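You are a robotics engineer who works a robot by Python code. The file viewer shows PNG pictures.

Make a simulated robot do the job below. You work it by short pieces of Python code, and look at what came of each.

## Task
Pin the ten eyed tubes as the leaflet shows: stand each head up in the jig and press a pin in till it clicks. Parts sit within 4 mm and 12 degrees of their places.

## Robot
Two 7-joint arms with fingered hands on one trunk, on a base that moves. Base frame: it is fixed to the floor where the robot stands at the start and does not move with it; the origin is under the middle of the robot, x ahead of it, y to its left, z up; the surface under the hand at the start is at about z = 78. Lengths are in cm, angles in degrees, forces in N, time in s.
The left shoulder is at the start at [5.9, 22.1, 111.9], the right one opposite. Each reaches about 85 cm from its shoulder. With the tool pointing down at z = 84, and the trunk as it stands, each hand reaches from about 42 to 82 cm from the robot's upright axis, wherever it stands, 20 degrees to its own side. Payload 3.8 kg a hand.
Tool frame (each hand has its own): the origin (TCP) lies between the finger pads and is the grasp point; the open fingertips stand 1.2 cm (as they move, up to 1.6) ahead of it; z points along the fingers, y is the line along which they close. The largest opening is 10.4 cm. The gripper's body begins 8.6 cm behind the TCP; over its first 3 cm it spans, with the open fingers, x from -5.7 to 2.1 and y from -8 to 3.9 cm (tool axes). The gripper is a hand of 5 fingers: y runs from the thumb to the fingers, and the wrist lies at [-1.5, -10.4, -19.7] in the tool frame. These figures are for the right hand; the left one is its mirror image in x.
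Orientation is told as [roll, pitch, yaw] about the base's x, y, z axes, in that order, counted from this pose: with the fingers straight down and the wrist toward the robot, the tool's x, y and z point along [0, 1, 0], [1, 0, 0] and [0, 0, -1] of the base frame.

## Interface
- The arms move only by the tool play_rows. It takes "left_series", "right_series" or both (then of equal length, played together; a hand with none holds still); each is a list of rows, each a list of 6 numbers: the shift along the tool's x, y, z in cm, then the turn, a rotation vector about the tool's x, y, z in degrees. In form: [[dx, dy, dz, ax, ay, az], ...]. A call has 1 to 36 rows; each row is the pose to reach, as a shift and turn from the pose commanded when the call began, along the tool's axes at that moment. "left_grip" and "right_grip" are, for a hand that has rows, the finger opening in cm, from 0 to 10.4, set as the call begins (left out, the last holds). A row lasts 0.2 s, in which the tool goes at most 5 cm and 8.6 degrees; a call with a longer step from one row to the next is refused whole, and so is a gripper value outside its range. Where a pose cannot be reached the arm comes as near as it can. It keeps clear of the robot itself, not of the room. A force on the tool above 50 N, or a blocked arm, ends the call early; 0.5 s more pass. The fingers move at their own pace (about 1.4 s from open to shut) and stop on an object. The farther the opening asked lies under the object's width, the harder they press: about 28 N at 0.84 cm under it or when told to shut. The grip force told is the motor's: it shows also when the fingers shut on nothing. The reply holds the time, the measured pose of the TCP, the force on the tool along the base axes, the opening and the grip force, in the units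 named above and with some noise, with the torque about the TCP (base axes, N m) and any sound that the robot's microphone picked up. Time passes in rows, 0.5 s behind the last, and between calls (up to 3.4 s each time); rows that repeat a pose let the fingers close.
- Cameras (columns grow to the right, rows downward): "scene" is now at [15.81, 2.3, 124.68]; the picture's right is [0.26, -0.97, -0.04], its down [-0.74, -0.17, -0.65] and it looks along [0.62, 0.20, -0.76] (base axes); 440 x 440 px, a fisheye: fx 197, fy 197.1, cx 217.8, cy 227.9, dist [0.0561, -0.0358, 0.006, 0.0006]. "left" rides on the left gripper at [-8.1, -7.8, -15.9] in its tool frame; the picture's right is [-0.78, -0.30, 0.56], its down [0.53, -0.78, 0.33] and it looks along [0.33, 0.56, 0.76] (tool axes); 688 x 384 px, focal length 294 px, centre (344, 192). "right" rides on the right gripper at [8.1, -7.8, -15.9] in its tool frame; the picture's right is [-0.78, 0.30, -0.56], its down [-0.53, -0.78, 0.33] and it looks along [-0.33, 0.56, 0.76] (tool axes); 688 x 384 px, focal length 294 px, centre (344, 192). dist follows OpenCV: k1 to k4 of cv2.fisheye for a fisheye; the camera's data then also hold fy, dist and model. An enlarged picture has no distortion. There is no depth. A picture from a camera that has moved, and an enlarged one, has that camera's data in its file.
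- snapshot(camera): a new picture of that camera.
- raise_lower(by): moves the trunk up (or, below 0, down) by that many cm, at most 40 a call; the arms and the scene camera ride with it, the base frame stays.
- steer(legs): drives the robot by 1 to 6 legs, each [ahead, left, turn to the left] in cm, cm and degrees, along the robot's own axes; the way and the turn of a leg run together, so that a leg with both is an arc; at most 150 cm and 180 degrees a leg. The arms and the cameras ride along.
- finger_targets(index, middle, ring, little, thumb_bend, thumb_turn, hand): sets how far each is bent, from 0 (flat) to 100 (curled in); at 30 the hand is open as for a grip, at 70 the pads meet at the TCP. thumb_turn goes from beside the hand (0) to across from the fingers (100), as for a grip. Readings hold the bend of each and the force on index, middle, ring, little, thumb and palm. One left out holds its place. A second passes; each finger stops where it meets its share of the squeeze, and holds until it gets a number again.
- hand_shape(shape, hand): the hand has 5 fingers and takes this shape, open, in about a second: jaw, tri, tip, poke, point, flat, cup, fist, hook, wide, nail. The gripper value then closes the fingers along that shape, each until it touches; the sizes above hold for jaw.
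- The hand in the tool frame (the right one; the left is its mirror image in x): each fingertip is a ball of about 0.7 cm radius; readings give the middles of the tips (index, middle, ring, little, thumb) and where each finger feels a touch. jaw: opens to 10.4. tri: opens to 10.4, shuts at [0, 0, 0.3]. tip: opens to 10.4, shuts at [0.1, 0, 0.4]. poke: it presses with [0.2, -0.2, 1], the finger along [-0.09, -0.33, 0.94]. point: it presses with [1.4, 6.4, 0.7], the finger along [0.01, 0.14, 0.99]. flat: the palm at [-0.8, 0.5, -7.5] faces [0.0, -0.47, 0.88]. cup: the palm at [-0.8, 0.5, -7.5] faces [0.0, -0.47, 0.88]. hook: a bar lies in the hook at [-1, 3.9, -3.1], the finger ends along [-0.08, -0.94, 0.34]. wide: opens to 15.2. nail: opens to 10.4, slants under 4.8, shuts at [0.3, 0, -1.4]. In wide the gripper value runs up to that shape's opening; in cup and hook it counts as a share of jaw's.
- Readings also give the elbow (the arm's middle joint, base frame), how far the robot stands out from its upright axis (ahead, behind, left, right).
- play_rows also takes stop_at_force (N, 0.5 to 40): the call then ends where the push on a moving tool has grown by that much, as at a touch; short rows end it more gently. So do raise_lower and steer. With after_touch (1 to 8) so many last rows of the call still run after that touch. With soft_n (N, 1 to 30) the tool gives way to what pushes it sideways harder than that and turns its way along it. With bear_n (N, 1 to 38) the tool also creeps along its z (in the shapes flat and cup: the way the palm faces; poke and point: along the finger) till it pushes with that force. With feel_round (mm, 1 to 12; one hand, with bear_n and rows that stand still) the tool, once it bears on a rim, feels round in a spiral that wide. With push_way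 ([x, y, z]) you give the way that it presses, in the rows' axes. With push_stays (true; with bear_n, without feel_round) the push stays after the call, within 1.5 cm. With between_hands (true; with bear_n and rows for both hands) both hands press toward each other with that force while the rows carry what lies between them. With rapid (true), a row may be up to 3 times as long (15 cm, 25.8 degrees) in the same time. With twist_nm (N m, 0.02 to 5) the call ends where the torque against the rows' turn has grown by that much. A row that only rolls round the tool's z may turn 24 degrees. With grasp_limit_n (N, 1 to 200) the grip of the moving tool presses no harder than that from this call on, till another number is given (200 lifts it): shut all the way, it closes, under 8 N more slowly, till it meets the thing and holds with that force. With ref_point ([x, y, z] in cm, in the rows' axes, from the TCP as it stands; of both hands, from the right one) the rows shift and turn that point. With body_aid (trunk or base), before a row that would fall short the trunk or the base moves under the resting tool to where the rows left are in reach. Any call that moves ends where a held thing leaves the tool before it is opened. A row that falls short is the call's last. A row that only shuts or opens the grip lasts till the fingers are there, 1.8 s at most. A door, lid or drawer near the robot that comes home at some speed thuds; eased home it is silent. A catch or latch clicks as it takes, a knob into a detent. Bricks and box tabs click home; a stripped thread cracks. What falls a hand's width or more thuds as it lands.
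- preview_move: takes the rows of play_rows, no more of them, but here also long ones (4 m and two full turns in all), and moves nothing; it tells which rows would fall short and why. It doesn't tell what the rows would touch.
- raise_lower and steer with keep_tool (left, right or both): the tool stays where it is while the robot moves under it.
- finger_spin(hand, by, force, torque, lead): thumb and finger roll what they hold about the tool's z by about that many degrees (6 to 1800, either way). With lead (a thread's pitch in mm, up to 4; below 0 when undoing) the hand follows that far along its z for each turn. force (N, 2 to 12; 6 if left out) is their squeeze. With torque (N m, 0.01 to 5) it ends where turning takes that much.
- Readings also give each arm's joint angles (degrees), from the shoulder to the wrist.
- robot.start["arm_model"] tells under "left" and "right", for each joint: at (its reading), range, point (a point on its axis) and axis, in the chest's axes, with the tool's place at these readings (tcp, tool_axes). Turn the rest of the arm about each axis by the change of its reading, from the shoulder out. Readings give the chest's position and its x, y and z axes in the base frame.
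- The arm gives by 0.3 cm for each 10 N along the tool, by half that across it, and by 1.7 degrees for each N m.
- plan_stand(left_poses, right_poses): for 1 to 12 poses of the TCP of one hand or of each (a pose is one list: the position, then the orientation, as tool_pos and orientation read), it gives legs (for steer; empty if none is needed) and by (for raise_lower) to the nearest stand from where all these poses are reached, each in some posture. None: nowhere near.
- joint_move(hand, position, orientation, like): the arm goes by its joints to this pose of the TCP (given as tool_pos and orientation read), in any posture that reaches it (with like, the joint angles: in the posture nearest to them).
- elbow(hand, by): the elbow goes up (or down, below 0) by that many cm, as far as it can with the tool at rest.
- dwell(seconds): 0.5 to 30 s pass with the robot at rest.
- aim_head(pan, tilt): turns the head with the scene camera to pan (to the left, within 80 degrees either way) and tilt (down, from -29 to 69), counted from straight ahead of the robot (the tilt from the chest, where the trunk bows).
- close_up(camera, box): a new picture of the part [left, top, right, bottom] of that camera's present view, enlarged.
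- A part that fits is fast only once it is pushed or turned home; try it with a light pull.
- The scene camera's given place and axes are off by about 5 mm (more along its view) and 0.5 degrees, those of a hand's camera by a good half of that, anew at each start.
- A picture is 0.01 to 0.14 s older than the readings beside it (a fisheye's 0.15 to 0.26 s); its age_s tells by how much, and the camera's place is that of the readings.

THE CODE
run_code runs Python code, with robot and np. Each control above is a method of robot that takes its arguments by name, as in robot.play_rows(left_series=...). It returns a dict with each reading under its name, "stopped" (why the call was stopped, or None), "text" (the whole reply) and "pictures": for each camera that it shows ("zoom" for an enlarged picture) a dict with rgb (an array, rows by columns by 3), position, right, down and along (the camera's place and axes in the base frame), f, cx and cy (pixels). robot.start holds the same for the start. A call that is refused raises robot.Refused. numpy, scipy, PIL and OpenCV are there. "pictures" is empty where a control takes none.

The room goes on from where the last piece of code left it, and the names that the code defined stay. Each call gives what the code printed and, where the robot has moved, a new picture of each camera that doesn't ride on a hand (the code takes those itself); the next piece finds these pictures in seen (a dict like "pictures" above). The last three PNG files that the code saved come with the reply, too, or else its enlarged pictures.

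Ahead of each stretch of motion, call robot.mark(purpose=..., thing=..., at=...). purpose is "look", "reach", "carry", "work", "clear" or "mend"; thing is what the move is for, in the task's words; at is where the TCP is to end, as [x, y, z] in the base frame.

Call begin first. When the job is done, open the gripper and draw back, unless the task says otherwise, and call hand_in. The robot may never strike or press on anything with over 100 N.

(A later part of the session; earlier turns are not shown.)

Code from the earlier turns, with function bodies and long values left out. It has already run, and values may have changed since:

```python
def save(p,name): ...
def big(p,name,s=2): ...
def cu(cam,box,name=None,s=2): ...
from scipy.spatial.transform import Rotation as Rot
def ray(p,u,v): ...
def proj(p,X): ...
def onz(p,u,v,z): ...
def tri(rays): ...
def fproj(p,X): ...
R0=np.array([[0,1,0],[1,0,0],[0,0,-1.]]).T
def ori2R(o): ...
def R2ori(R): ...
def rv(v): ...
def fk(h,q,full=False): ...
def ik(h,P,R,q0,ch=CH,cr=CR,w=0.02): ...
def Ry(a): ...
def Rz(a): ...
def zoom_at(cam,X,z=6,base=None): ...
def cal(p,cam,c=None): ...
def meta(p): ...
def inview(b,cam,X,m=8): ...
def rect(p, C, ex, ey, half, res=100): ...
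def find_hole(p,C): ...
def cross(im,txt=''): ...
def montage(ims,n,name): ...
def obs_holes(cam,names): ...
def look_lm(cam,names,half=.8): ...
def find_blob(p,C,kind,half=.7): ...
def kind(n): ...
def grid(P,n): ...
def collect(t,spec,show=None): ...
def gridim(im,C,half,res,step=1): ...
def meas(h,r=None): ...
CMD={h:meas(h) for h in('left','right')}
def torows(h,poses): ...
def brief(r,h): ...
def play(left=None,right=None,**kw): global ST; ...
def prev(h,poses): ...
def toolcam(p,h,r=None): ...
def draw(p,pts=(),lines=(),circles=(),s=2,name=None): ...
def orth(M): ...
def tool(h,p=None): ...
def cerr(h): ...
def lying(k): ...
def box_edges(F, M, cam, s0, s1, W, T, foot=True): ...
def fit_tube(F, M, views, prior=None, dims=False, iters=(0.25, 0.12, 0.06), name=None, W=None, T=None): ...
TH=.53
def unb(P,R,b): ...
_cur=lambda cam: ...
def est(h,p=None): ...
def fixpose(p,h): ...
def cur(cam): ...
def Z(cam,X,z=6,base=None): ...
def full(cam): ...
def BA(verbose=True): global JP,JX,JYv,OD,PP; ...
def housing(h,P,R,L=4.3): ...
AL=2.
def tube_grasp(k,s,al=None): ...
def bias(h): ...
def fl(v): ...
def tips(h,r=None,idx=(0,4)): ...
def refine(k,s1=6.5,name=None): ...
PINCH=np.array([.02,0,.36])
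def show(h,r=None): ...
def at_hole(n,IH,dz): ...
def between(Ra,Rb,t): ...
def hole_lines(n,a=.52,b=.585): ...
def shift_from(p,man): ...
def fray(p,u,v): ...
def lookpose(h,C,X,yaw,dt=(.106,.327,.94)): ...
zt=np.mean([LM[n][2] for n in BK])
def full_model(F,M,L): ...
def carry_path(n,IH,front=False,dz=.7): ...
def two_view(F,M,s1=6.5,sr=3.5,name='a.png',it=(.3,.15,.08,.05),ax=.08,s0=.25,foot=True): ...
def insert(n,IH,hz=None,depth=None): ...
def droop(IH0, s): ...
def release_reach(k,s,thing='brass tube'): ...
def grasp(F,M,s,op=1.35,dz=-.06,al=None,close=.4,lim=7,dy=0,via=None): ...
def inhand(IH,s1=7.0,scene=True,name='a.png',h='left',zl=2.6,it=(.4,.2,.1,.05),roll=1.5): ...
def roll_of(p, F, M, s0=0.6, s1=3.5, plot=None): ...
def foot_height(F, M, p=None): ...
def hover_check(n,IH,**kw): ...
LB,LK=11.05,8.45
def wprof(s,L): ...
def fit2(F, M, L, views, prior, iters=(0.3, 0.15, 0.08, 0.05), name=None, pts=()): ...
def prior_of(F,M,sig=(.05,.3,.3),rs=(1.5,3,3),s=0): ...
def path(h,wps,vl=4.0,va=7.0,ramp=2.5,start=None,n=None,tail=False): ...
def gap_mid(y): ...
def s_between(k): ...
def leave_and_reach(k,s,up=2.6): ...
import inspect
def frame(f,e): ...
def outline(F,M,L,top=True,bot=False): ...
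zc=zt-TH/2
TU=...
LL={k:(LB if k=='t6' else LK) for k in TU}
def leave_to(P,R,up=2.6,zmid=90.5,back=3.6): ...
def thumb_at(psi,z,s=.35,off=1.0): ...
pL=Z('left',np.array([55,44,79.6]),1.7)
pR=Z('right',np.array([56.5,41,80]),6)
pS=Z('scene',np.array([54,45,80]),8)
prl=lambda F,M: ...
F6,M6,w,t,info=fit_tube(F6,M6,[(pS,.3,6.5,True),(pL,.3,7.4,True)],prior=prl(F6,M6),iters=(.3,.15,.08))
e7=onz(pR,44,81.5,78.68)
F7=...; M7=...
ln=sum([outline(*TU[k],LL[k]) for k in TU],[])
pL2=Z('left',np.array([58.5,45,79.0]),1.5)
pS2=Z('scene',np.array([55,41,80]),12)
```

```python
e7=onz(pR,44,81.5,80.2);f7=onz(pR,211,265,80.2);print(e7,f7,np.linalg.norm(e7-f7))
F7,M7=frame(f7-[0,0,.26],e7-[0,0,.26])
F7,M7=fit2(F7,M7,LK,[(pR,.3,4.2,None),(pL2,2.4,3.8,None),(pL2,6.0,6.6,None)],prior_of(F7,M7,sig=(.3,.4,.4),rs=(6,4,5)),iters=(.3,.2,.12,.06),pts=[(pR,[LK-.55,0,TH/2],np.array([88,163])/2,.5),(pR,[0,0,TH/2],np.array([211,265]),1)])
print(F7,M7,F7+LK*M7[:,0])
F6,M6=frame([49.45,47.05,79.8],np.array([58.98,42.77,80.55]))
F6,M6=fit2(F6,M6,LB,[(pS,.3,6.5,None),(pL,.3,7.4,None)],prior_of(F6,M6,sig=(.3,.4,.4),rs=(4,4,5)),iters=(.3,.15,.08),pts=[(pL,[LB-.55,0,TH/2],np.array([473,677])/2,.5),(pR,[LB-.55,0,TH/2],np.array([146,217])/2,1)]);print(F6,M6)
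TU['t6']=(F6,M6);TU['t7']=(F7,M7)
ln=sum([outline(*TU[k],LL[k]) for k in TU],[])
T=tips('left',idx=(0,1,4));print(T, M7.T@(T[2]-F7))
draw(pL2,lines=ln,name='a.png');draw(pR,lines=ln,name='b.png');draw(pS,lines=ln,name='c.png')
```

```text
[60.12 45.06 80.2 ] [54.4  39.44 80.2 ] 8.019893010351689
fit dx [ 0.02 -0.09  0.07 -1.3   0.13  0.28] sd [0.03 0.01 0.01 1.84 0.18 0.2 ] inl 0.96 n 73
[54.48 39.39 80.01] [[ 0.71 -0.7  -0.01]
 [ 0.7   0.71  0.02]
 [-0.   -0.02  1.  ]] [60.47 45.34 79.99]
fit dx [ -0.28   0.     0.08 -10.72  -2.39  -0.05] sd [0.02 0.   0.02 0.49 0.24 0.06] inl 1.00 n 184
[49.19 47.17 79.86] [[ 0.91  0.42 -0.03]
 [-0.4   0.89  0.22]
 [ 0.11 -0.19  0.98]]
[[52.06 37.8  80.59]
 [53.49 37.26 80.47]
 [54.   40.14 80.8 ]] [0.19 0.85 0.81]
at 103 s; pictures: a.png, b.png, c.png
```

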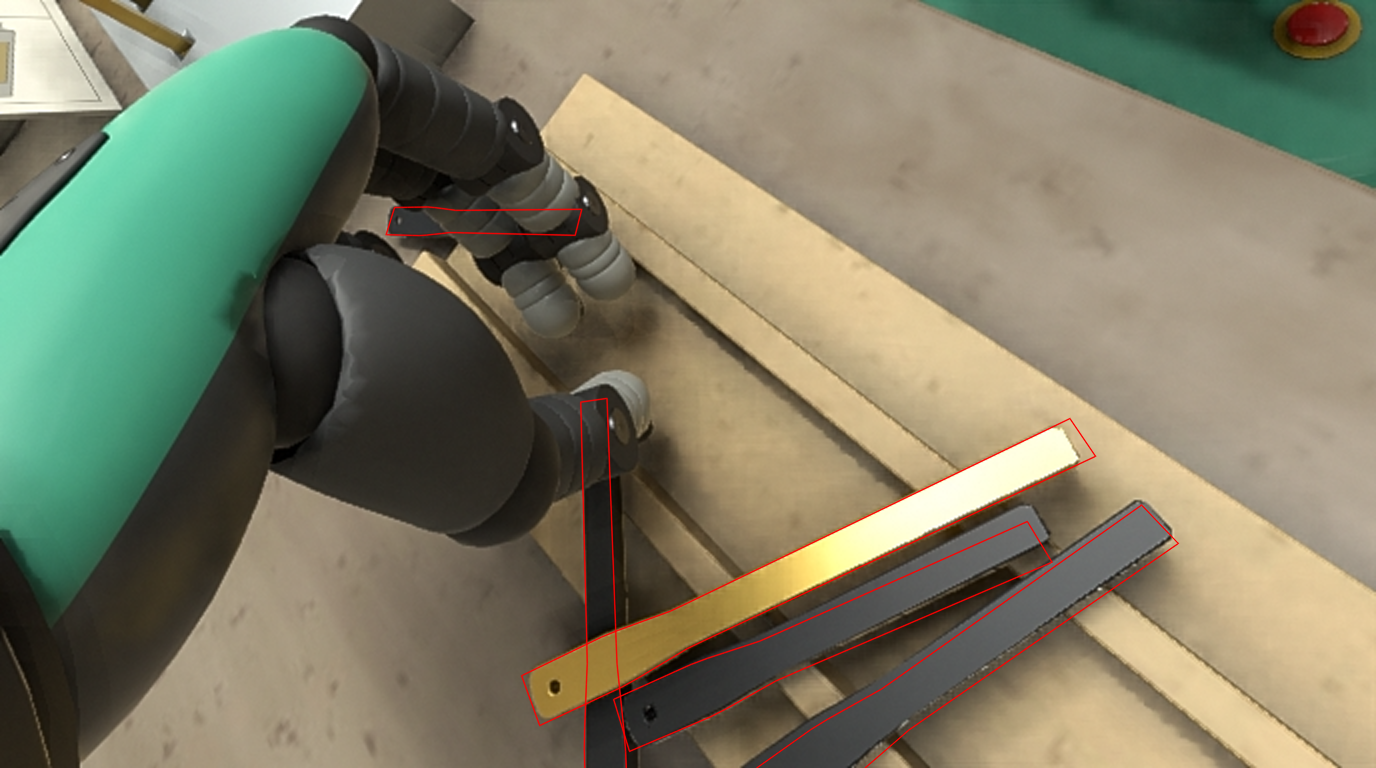

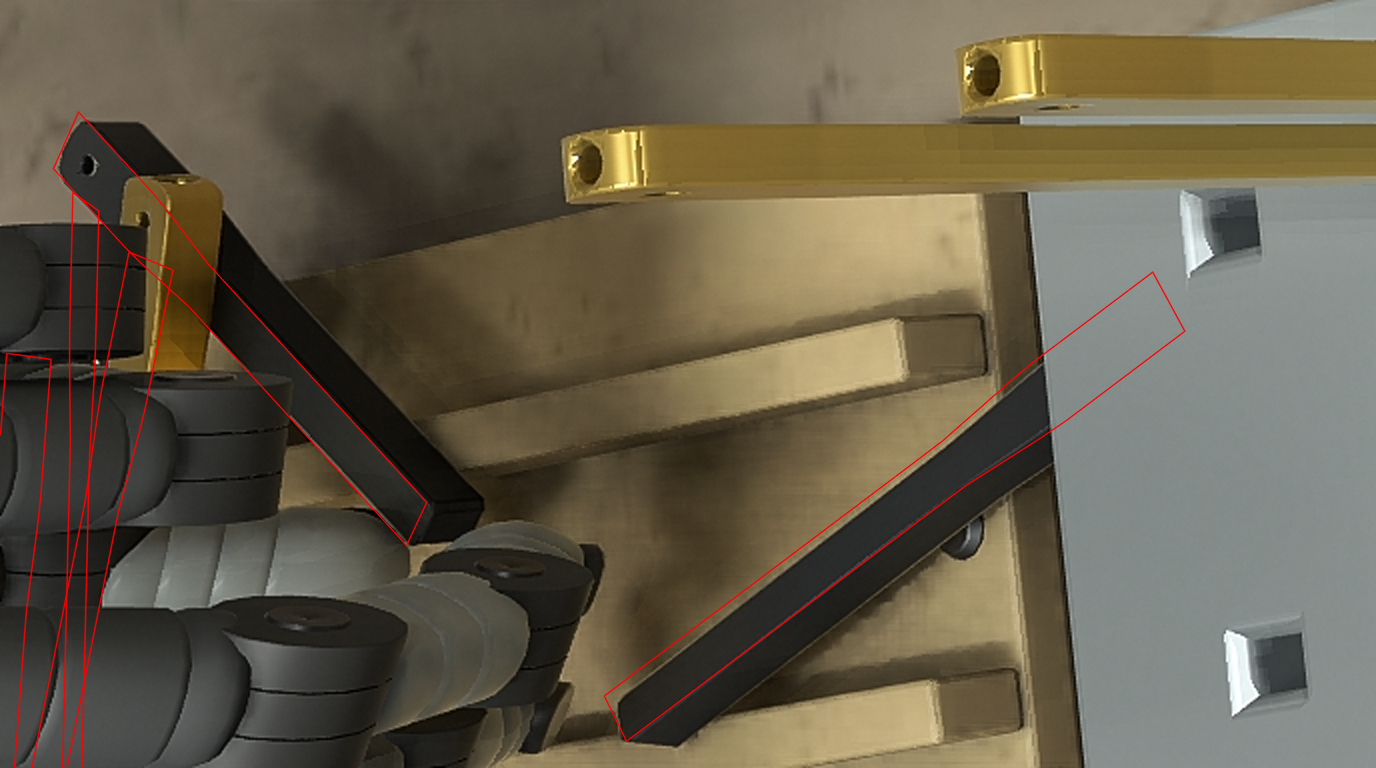

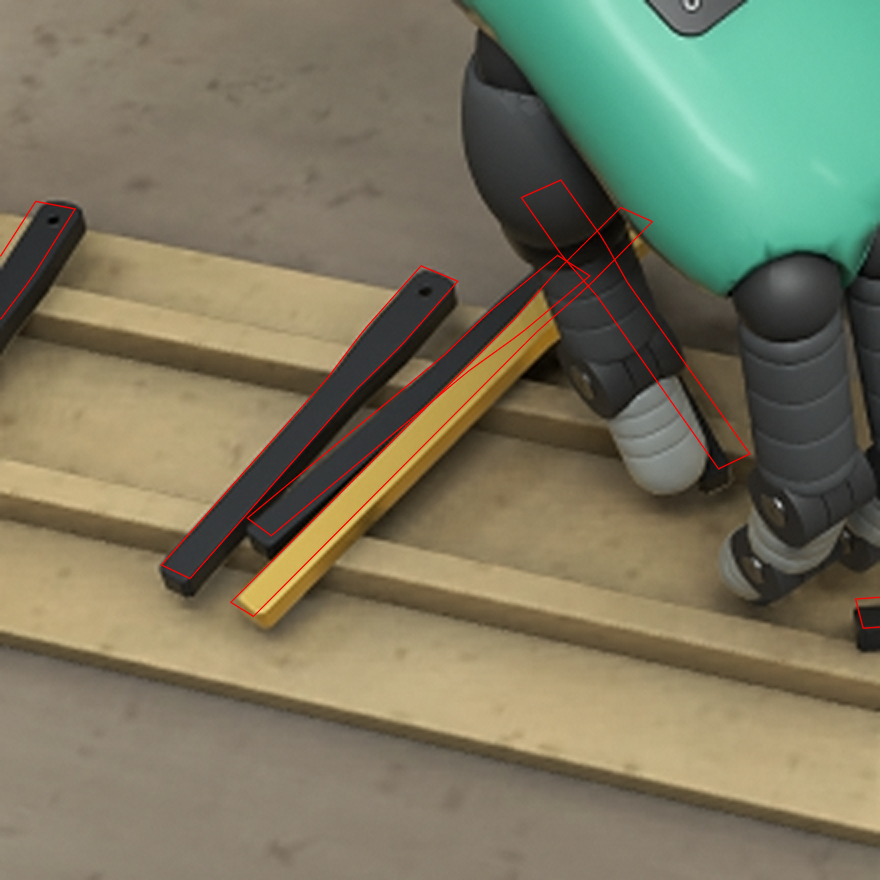

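```python
Pc,Rc=CMD['left'];b=bias('left')
F6,M6=frame([49.45,47.05,zc],[58.98,42.77,zc]);u6=M6[:,0];R6=M6@Ry(AL)@Rz(-90)@R0
THB=np.array([-.03,-1.43,.2])
Pp=F6-1.1*u6-.2*M6[:,1]+[0,0,.12]-R6@THB
pa=[(Pc+[0,0,.15],Rc),(Pc+[0,.02,.35],Rc),(Pc+[-.1,.1,.8],Rc)]
pa+=path('left',[(Pc+[-.8,1,2.2],Rc),(Pp+[.6,-1.2,2.8],R6),(Pp+[0,0,1.8],R6)],vl=2.6,start=pa[-1],tail=True)
print(len(pa));robot.mark(purpose='mend',thing='brass tube',at=fl(Pp))
r=play(left=pa);show('left')
T=tips('left',idx=(0,1,4));print(T)
TU['t6']=(F6,M6);TU['t7']=frame([54.55,39.45,80.4],[60.3,45.15,78.28])
ln=sum([outline(*TU[k],LL[k]) for k in TU],[])
pL=Z('left',np.array([53,45.5,80]),1.7);pR=Z('right',np.array([56.5,41,80]),6);pS=Z('scene',np.array([55,44,80]),8)
draw(pL,lines=ln,circles=[(t,.7) for t in T],name='a.png');draw(pR,lines=ln,name='b.png');draw(pS,lines=ln,name='c.png')
```

```text
11
t=105.9 left pos [47.54 46.09 82.11] err [-0.27  0.09  0.06] rot [-0.26 -0.1  -0.11] F [0.3, 0.0, 0.7] M [-0.02, -0.03, 0.05] w 1.6 g 0.1 stopped None
   > left joints allow a turn about the tool's z of: [110.0, -220.0]
  tips [[-0.75, 1.54, 0.36], [0.77, 1.4, 0.43], [0.02, -1.57, 0.34]] forces [0.0, 0.0, 0.0, 0.0, 0.1, 0.1] touch None
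[[46.29 44.95 81.79]
 [47.73 44.45 81.67]
 [48.27 47.47 81.78]]
at 106 s; pictures: scene, a.png, b.png, c.png
```

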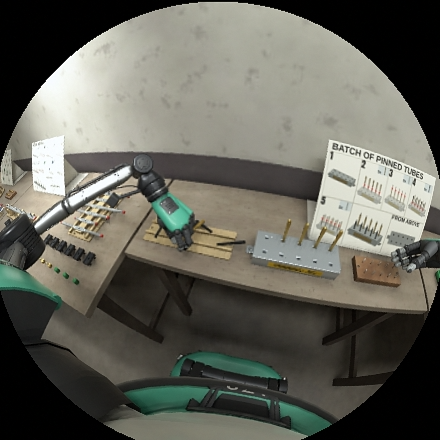

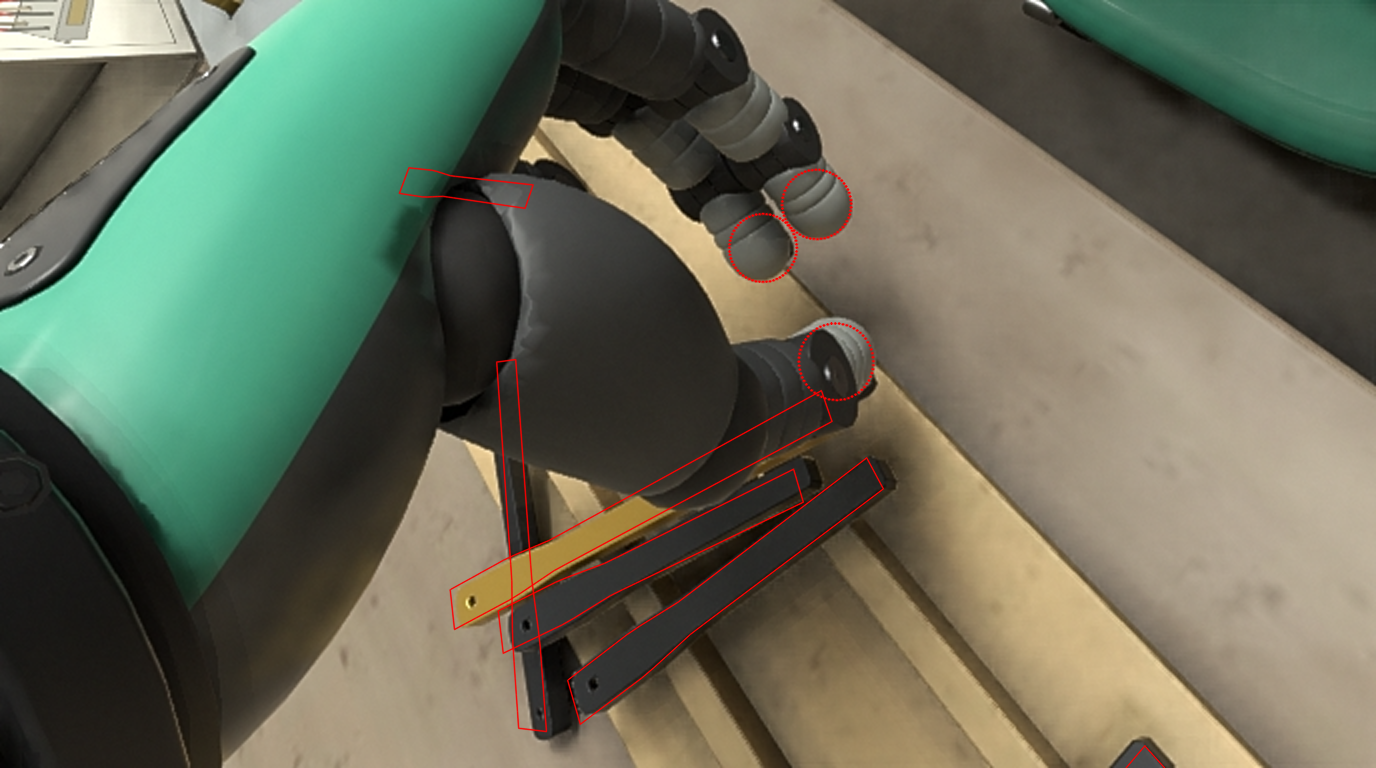

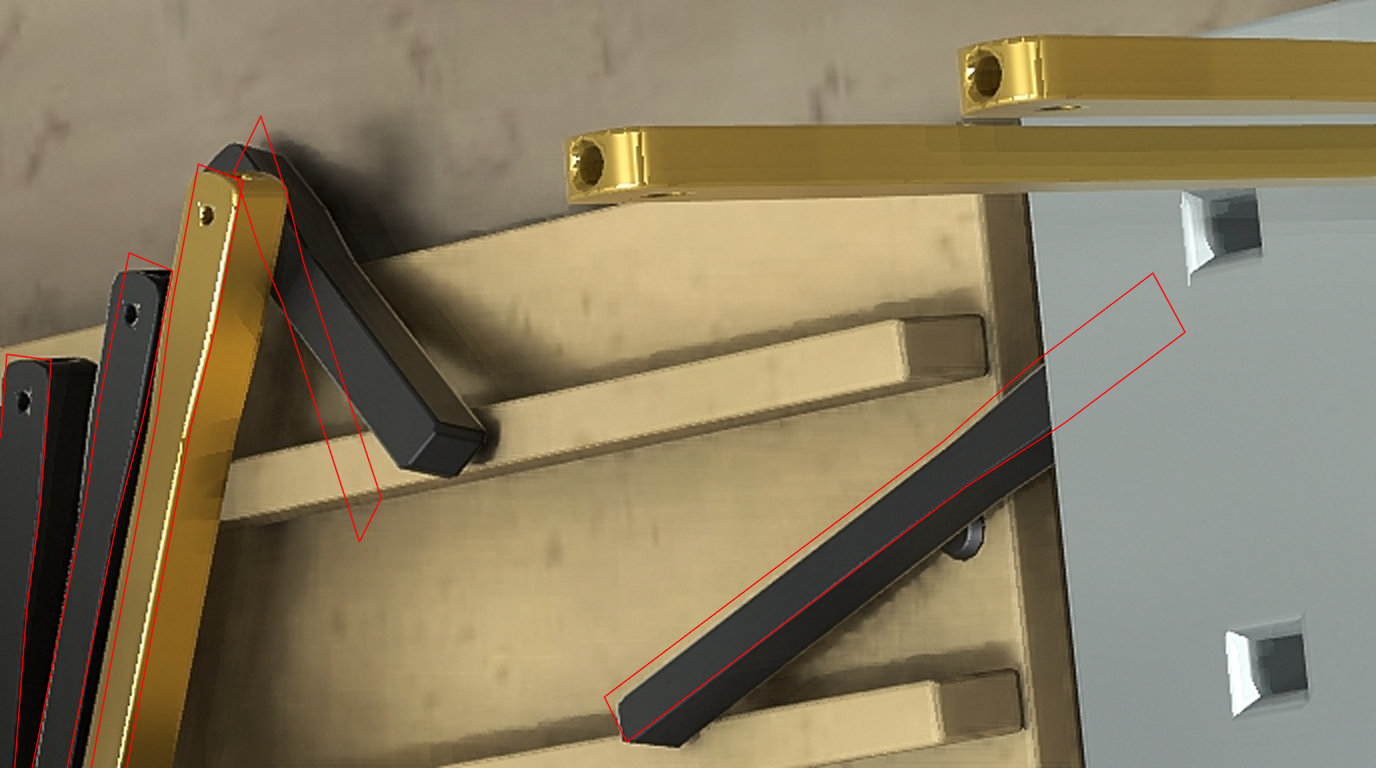

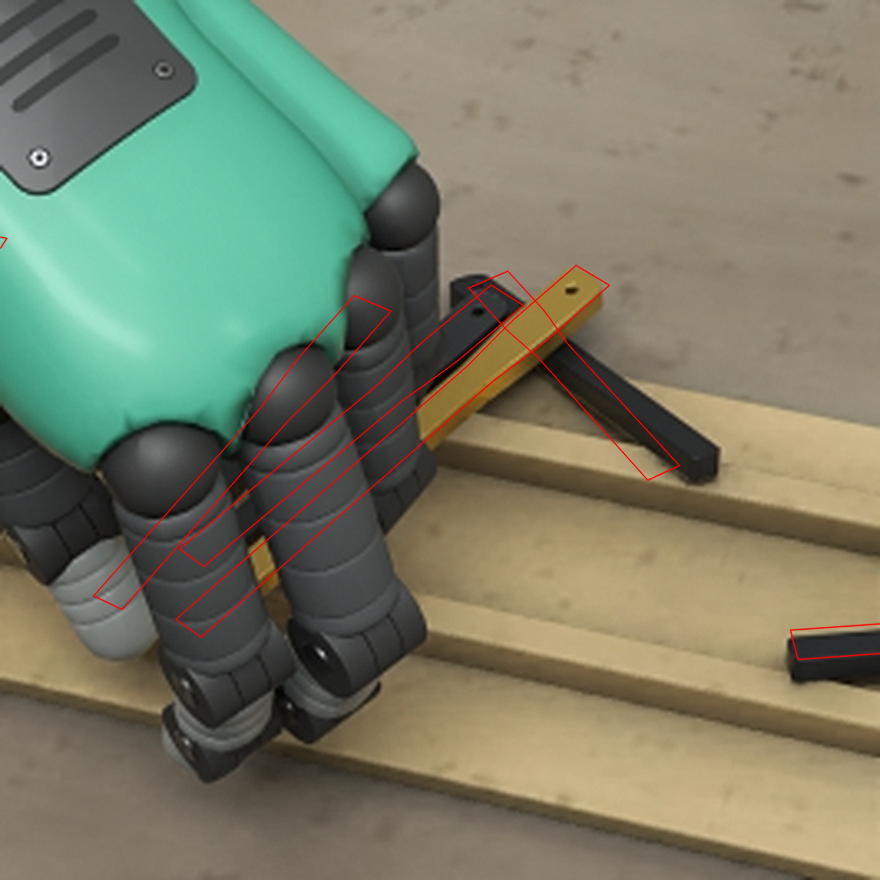

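```python
f7=tri([ray(pR,421/2,448/2),ray(pS,705/2,455/2)]);print(f7)
e7=onz(pL,540/2,712/2,78.66);print(e7)
F7,M7=frame(f7[0]-[0,0,.26],e7-[0,0,.26])
pL3=Z('left',np.array([58.5,44,79]),3.5)
F7,M7=fit2(F7,M7,LK,[(pR,.3,3.8,None),(pS,.3,3.8,None),(pL3,2.4,3.8,None),(pL3,6.6,8,None)],prior_of(F7,M7,sig=(.3,.4,.4),rs=(10,4,5)),iters=(.3,.2,.12,.06),pts=[(pR,[0,0,TH/2],np.array([421,448])/2,1)])
print(F7,M7,F7+LK*M7[:,0]);TU['t7']=(F7,M7)
print('t6 eye',tri([ray(pL,472/2,602/2),ray(pR,207/2,214/2),ray(pS,571/2,290/2)]),'t5 eye',tri([ray(pL,526/2,625/2),ray(pR,131/2,314/2),ray(pS,478/2,311/2)]),'t4 eye',tri([ray(pL,593/2,684/2),ray(pR,24/2,401/2)]))
ln=sum([outline(*TU[k],LL[k]) for k in TU],[])
draw(pL3,lines=ln,name='a.png');draw(Z('right',np.array([52,46,80]),6),lines=ln,name='b.png');draw(pS,lines=ln,name='c.png')
```

```text
(array([55.39, 38.94, 80.4 ]), [0.005, 0.005])
[59.89 45.21 78.66]
fit dx [-0.12  0.05  0.02 13.64 -0.49  1.26] sd [0.05 0.01 0.01 2.16 0.15 0.19] inl 0.95 n 112
[55.28 38.88 80.19] [[ 0.55 -0.77  0.31]
 [ 0.81  0.59  0.03]
 [-0.21  0.23  0.95]] [59.96 45.69 78.42]
t6 eye (array([59.03, 42.83, 80.19]), [0.05, 0.028, 0.024]) t5 eye (array([58.02, 44.44, 80.22]), [0.053, 0.01, 0.045]) t4 eye (array([57.24, 46.7 , 80.22]), [0.028, 0.028])
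at 106 s; pictures: a.png, b.png, c.png
```

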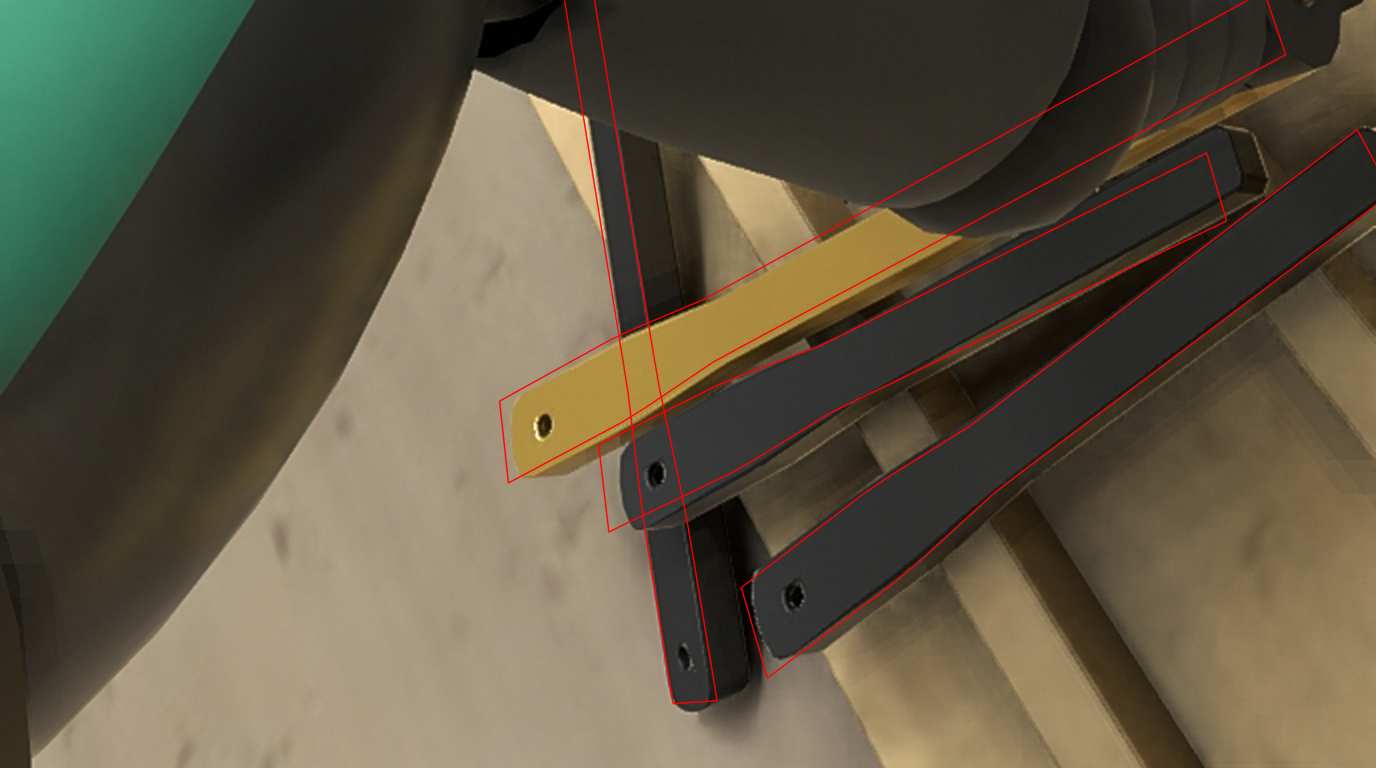

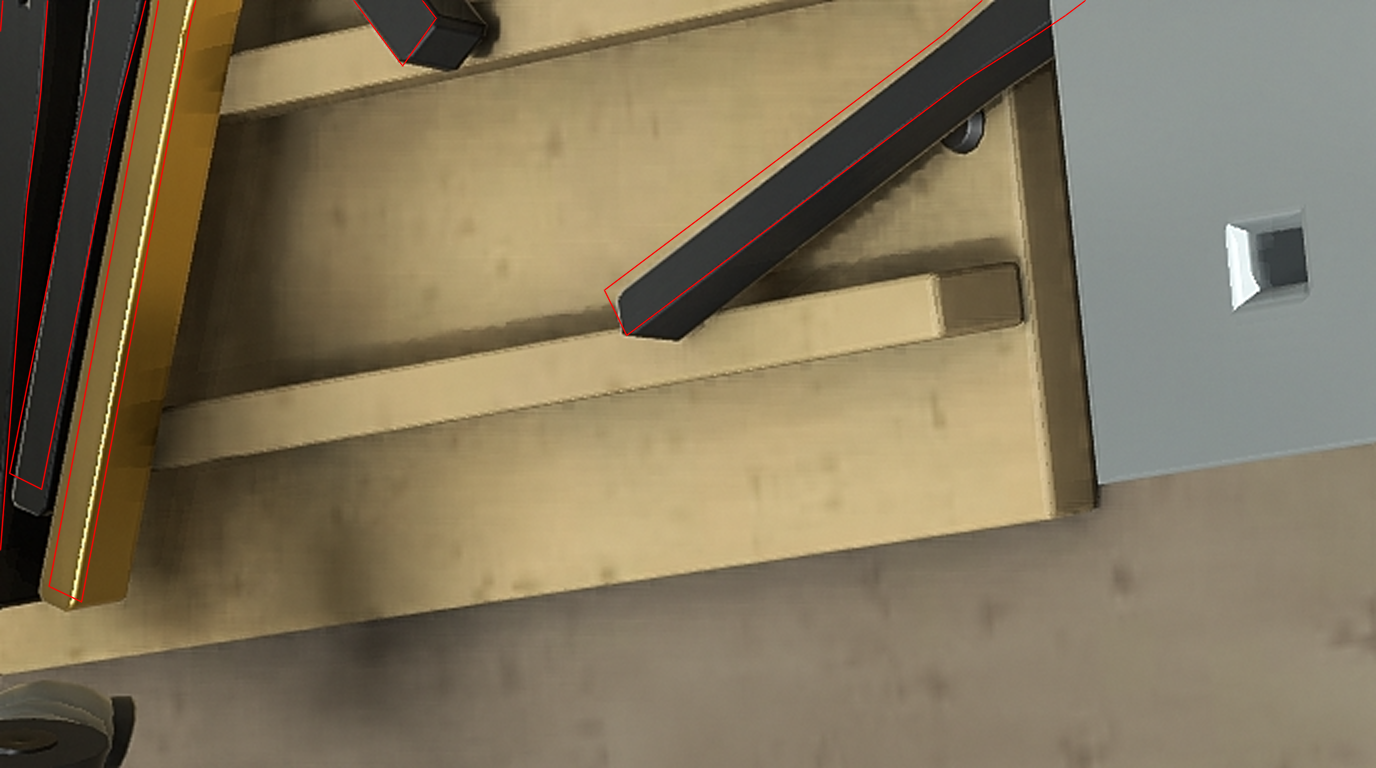

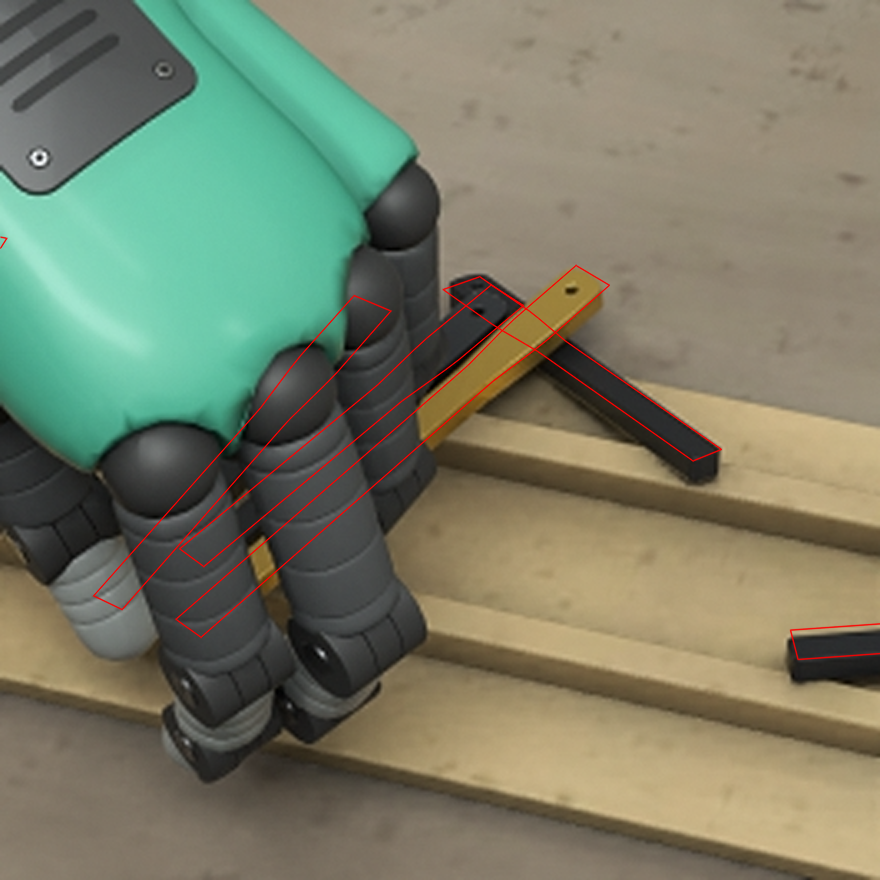

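```python
def dist_tube(X,k):
    F,M=TU[k];L=LL[k];c=M.T@(np.array(X)-F);ss=np.linspace(0,L,170)
    return np.sqrt((ss-c[0])**2+np.clip(abs(c[1])-wprof(ss,L)/2,0,None)**2+max(abs(c[2])-TH/2,0)**2).min()
def dist_rack(X):
    x=X[0]-.022*(X[1]-51);d=[X[2]-78.0]
    def bx(x0,x1,y0,zt_): return np.sqrt(max(x0-x,x-x1,0)**2+max(y0-X[1],0)**2+max(X[2]-zt_,0)**2)
    d+=[bx(51.03,51.82,32.3,79.67),bx(55.37,56.17,32.3,79.67),bx(48.1,58.1,31.8,78.55)]
    return min(d)
def balls(F,M,s,op,dy=0,dz=0):
    G=F+s*M[:,0]+dy*M[:,1]+dz*M[:,2];o=op/2+.72
    return [G-.82*M[:,0]-o*M[:,1],G+.82*M[:,0]-o*M[:,1],G+o*M[:,1]]
def clear(F,M,s,op,own,**kw):
    return [(round(min([dist_tube(b,k) for k in TU if k!=own]),2),round(dist_rack(b),2)) for b in balls(F,M,s,op,**kw)]
TU['t6']=frame([49.42,47.15,zc],[59.03,42.83,zc]);TU['t5']=frame([50.8,47.55,zc],[58.02,44.44,zc]);TU['t4']=frame([49.62,48.72,zc],[57.24,46.7,zc])
F6,M6=TU['t6'];u6=M6[:,0]
for d in (0,.8,1.2,1.5,1.8):
    print(d,[[float(a[0]) for a in clear(F6+d*u6,M6,9.95,op,'t6')] for op in (1.35,.6)])
for d in (-.4,0,.5,1,1.3,1.6,1.8):
    X=F6+(d-.7)*u6-.22*M6[:,1]+[0,0,.1];print(d,X,round(dist_tube(X,'t4'),2),round(dist_tube(X,'t5'),2),round(dist_rack(X),2))
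```

```text
0 [[0.2, 1.03, 0.41], [0.29, 1.0, 0.41]]
0.8 [[0.41, 1.78, 1.07], [0.46, 1.74, 1.02]]
1.2 [[0.65, 2.17, 1.25], [0.65, 2.12, 1.23]]
1.5 [[0.9, 2.46, 1.45], [0.88, 2.41, 1.44]]
1.8 [[1.18, 2.75, 1.67], [1.15, 2.7, 1.68]]
-0.4 [48.33 47.4  80.03] 1.57 2.35 1.48
0 [48.69 47.24 80.03] 1.43 1.98 1.48
0.5 [49.15 47.03 80.03] 1.42 1.53 1.48
1 [49.6  46.83 80.03] 1.5 1.14 1.38
1.3 [49.88 46.7  80.03] 1.55 0.96 1.12
1.6 [50.15 46.58 80.03] 1.6 0.84 0.86
1.8 [50.33 46.5  80.03] 1.63 0.82 0.7
at 106 s; pictures: none, as the robot has not moved
```

```python
b=bias('left');print(b[0]);R6=M6@Ry(AL)@Rz(-90)@R0
THB=np.array([0,-1.52,.31])
def tp(d,z): return unb(F6+(d-.7)*u6-.18*M6[:,1]+[0,0,z]-R6@THB,R6,b)
pa=[tp(-.45,1.2),tp(-.45,.5),tp(-.35,.15),tp(0,.1),tp(.45,.1),tp(.9,.1),tp(1.3,.1),tp(1.55,.1),tp(1.65,.1)]
robot.mark(purpose='mend',thing='brass tube',at=fl(pa[-1][0]))
r=play(left=pa,stop_at_force=4);show('left')
pS=Z('scene',np.array([57,43,80]),9);pR=Z('right',np.array([56.5,41,80]),6)
TU['t6']=(F6+1.6*u6,M6)
ln=sum([outline(*TU[k],LL[k]) for k in TU],[])
draw(pR,lines=ln,name='b.png');draw(pS,lines=ln,name='c.png')
```

```text
[-0.19  0.04  0.07]
t=108.4 left pos [49.61 45.29 80.27] err [-0.18  0.12 -0.  ] rot [ 0.06 -0.12 -0.01] F [-2.3, 0.3, 0.8] M [-0.02, 0.0, 0.01] w 1.61 g 0.1 stopped None
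   > left joints allow a turn about the tool's z of: [110.0, -220.0]
  tips [[-0.75, 1.54, 0.36], [0.77, 1.4, 0.43], [-0.04, -1.49, 0.31]] forces [0.0, 0.1, 0.1, 0.0, 1.7, 0.0] touch [None, None, None, None, [0.45, -1.96, 0.55]]
at 108 s; pictures: scene, b.png, c.png
```

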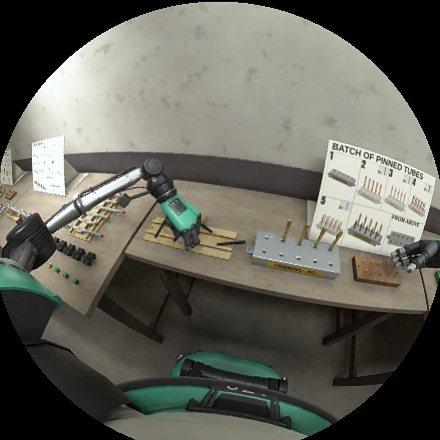

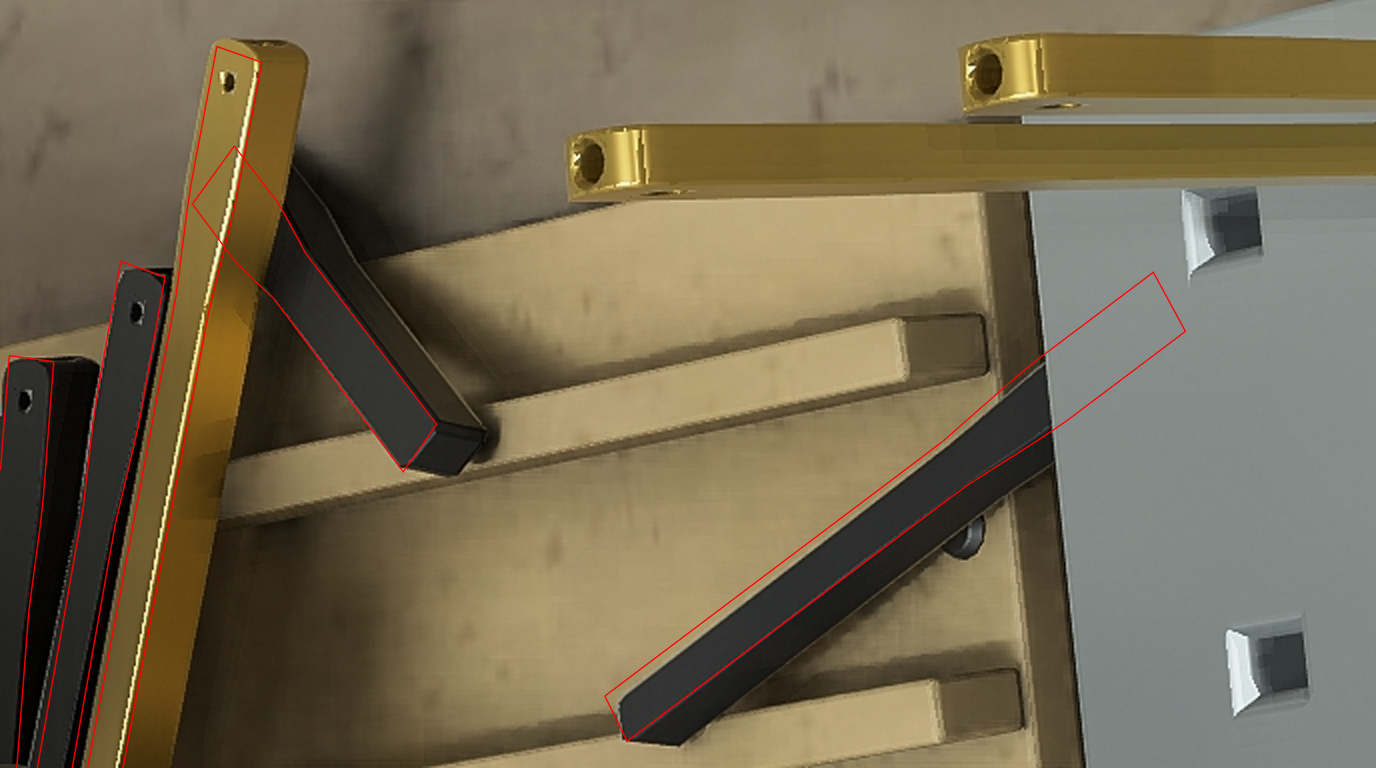

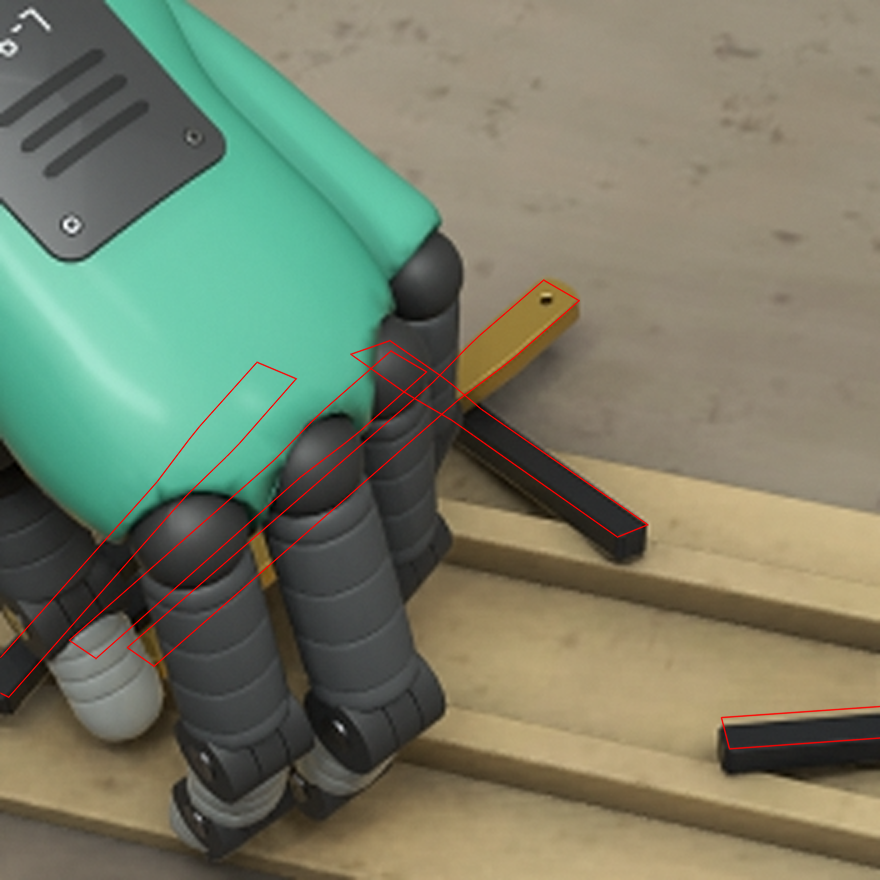

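```python
F6=F6+1.72*u6;TU['t6']=(F6,M6)
Pc,Rc=CMD['left'];Pg=F6+9.9*u6-R6@PINCH
pa=path('left',[(Pc-.35*u6+[0,0,.3],Rc),(Pc-.2*u6+[0,0,2.2],Rc),(Pg-2.5*u6+[0,0,3.4],R6),(Pg+[0,0,2.4],R6)],vl=3.2,tail=True);print(len(pa))
robot.mark(purpose='reach',thing='brass tube',at=fl(Pg))
r=play(left=pa);show('left')
T=tips('left',idx=(0,1,4));print(T)
pL=Z('left',F6+5*u6,2.2);pR=Z('right',np.array([56.5,41,80]),6);pS=Z('scene',np.array([55,44,80]),8)
ln=sum([outline(*TU[k],LL[k]) for k in TU],[])
draw(pL,lines=ln,circles=[(t,.7) for t in T],name='a.png');draw(pR,lines=ln,name='b.png');draw(pS,lines=ln,name='c.png')
```

```text
8
t=110.4 left pos [59.95 42.37 82.72] err [-0.06 -0.02  0.03] rot [ 0.23 -0.21  0.01] F [-0.6, 0.5, 0.2] M [0.01, -0.02, 0.0] w 1.64 g 0.0 stopped None
   > left joints allow a turn about the tool's z of: [80.0, -250.0]
  tips [[-0.75, 1.54, 0.36], [0.77, 1.4, 0.43], [0.0, -1.5, 0.25]] forces [0.0, 0.0, 0.0, 0.0, 0.0, 0.1] touch None
[[58.65 41.27 82.41]
 [60.09 40.77 82.29]
 [60.59 43.73 82.51]]
at 110 s; pictures: scene, a.png, b.png, c.png
```

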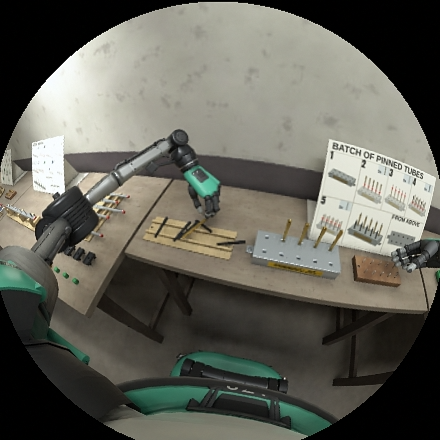

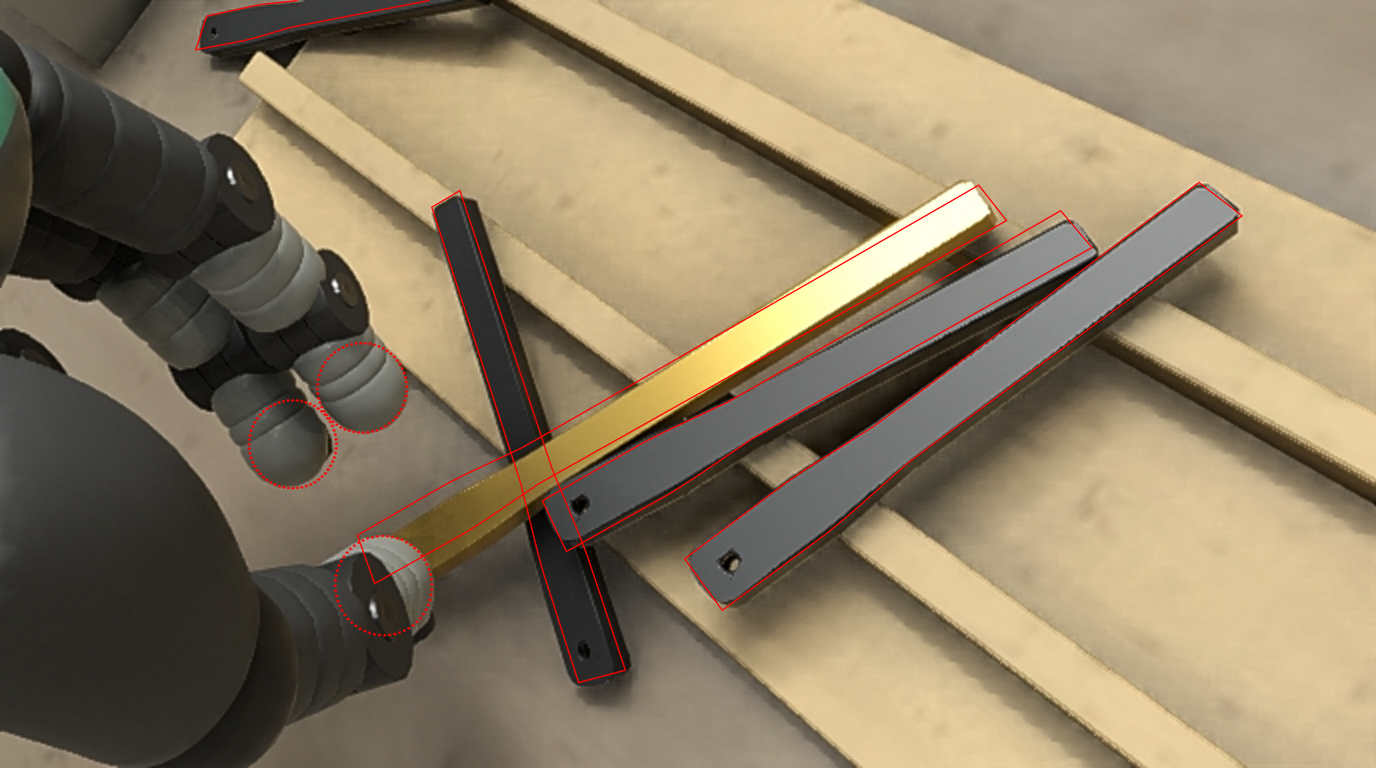

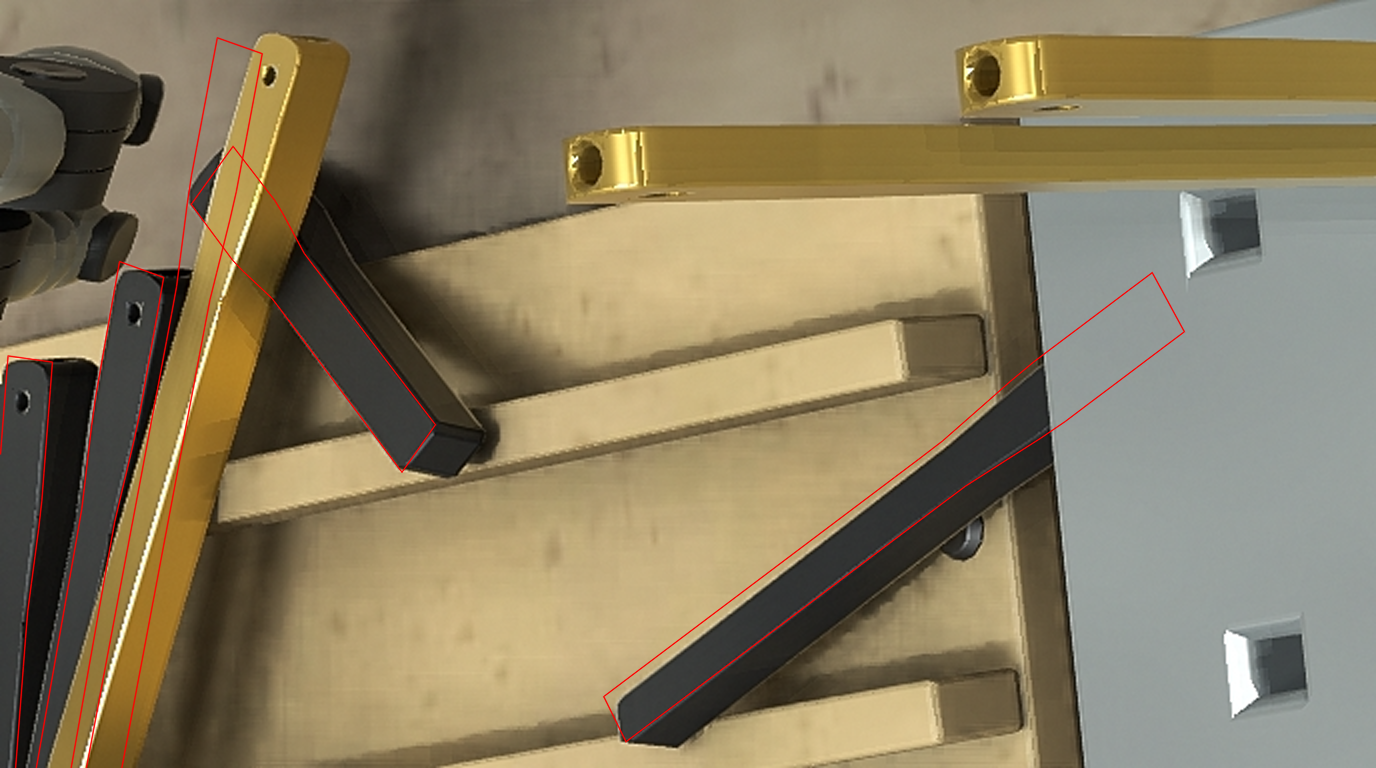

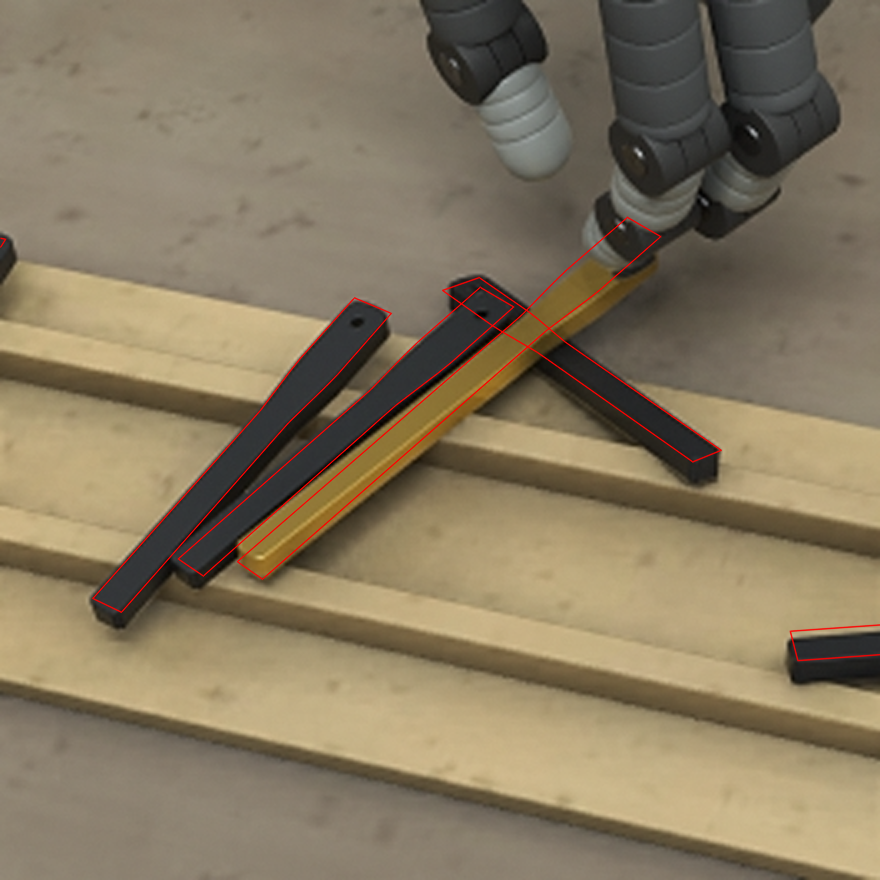

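```python
F,M=frame(F6+[0,0,.38],F6+10.5*u6-[0,0,.35])
F6n,M6n=fit2(F,M,LB,[(pS,.3,8.5,None),(pL,.3,4,None),(pL,8.2,9.6,None),(pR,3.5,10.5,1)],prior_of(F,M,sig=(.3,.4,.4),rs=(4,4,5)),iters=(.2,.12,.08,.05),pts=[(pR,[LB-.55,0,TH/2],np.array([268,76])/2,.5)],name='b.png')
print(F6n,M6n,F6n+9.9*M6n[:,0]);TU['t6']=(F6n,M6n)
for s in (9.8,9.9,10.0): print(s,clear(F6n,M6n,s,1.35,'t6'),clear(F6n,M6n,s,.6,'t6'))
ln=sum([outline(*TU[k],LL[k]) for k in TU],[])
draw(pL,lines=ln,name='a.png');draw(pS,lines=ln,name='c.png')
```

```text
fit dx [ 0.13  0.01  0.1  -1.42  0.7   0.58] sd [0.01 0.   0.01 0.96 0.06 0.05] inl 1.00 n 231
[51.12 46.4  80.4 ] [[ 0.91  0.4   0.08]
 [-0.4   0.92 -0.01]
 [-0.08 -0.02  1.  ]] [60.16 42.44 79.59]
9.8 [(np.float64(1.0), np.float64(1.44)), (np.float64(2.58), np.float64(1.57)), (np.float64(1.34), np.float64(1.57))] [(np.float64(0.95), np.float64(1.53)), (np.float64(2.52), np.float64(1.56)), (np.float64(1.37), np.float64(1.58))]
9.9 [(np.float64(1.09), np.float64(1.49)), (np.float64(2.68), np.float64(1.56)), (np.float64(1.42), np.float64(1.56))] [(np.float64(1.04), np.float64(1.58)), (np.float64(2.61), np.float64(1.55)), (np.float64(1.45), np.float64(1.57))]
10.0 [(np.float64(1.19), np.float64(1.55)), (np.float64(2.78), np.float64(1.55)), (np.float64(1.51), np.float64(1.55))] [(np.float64(1.13), np.float64(1.64)), (np.float64(2.71), np.float64(1.54)), (np.float64(1.54), np.float64(1.56))]
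at 110 s; pictures: b.png, a.png, c.png
```

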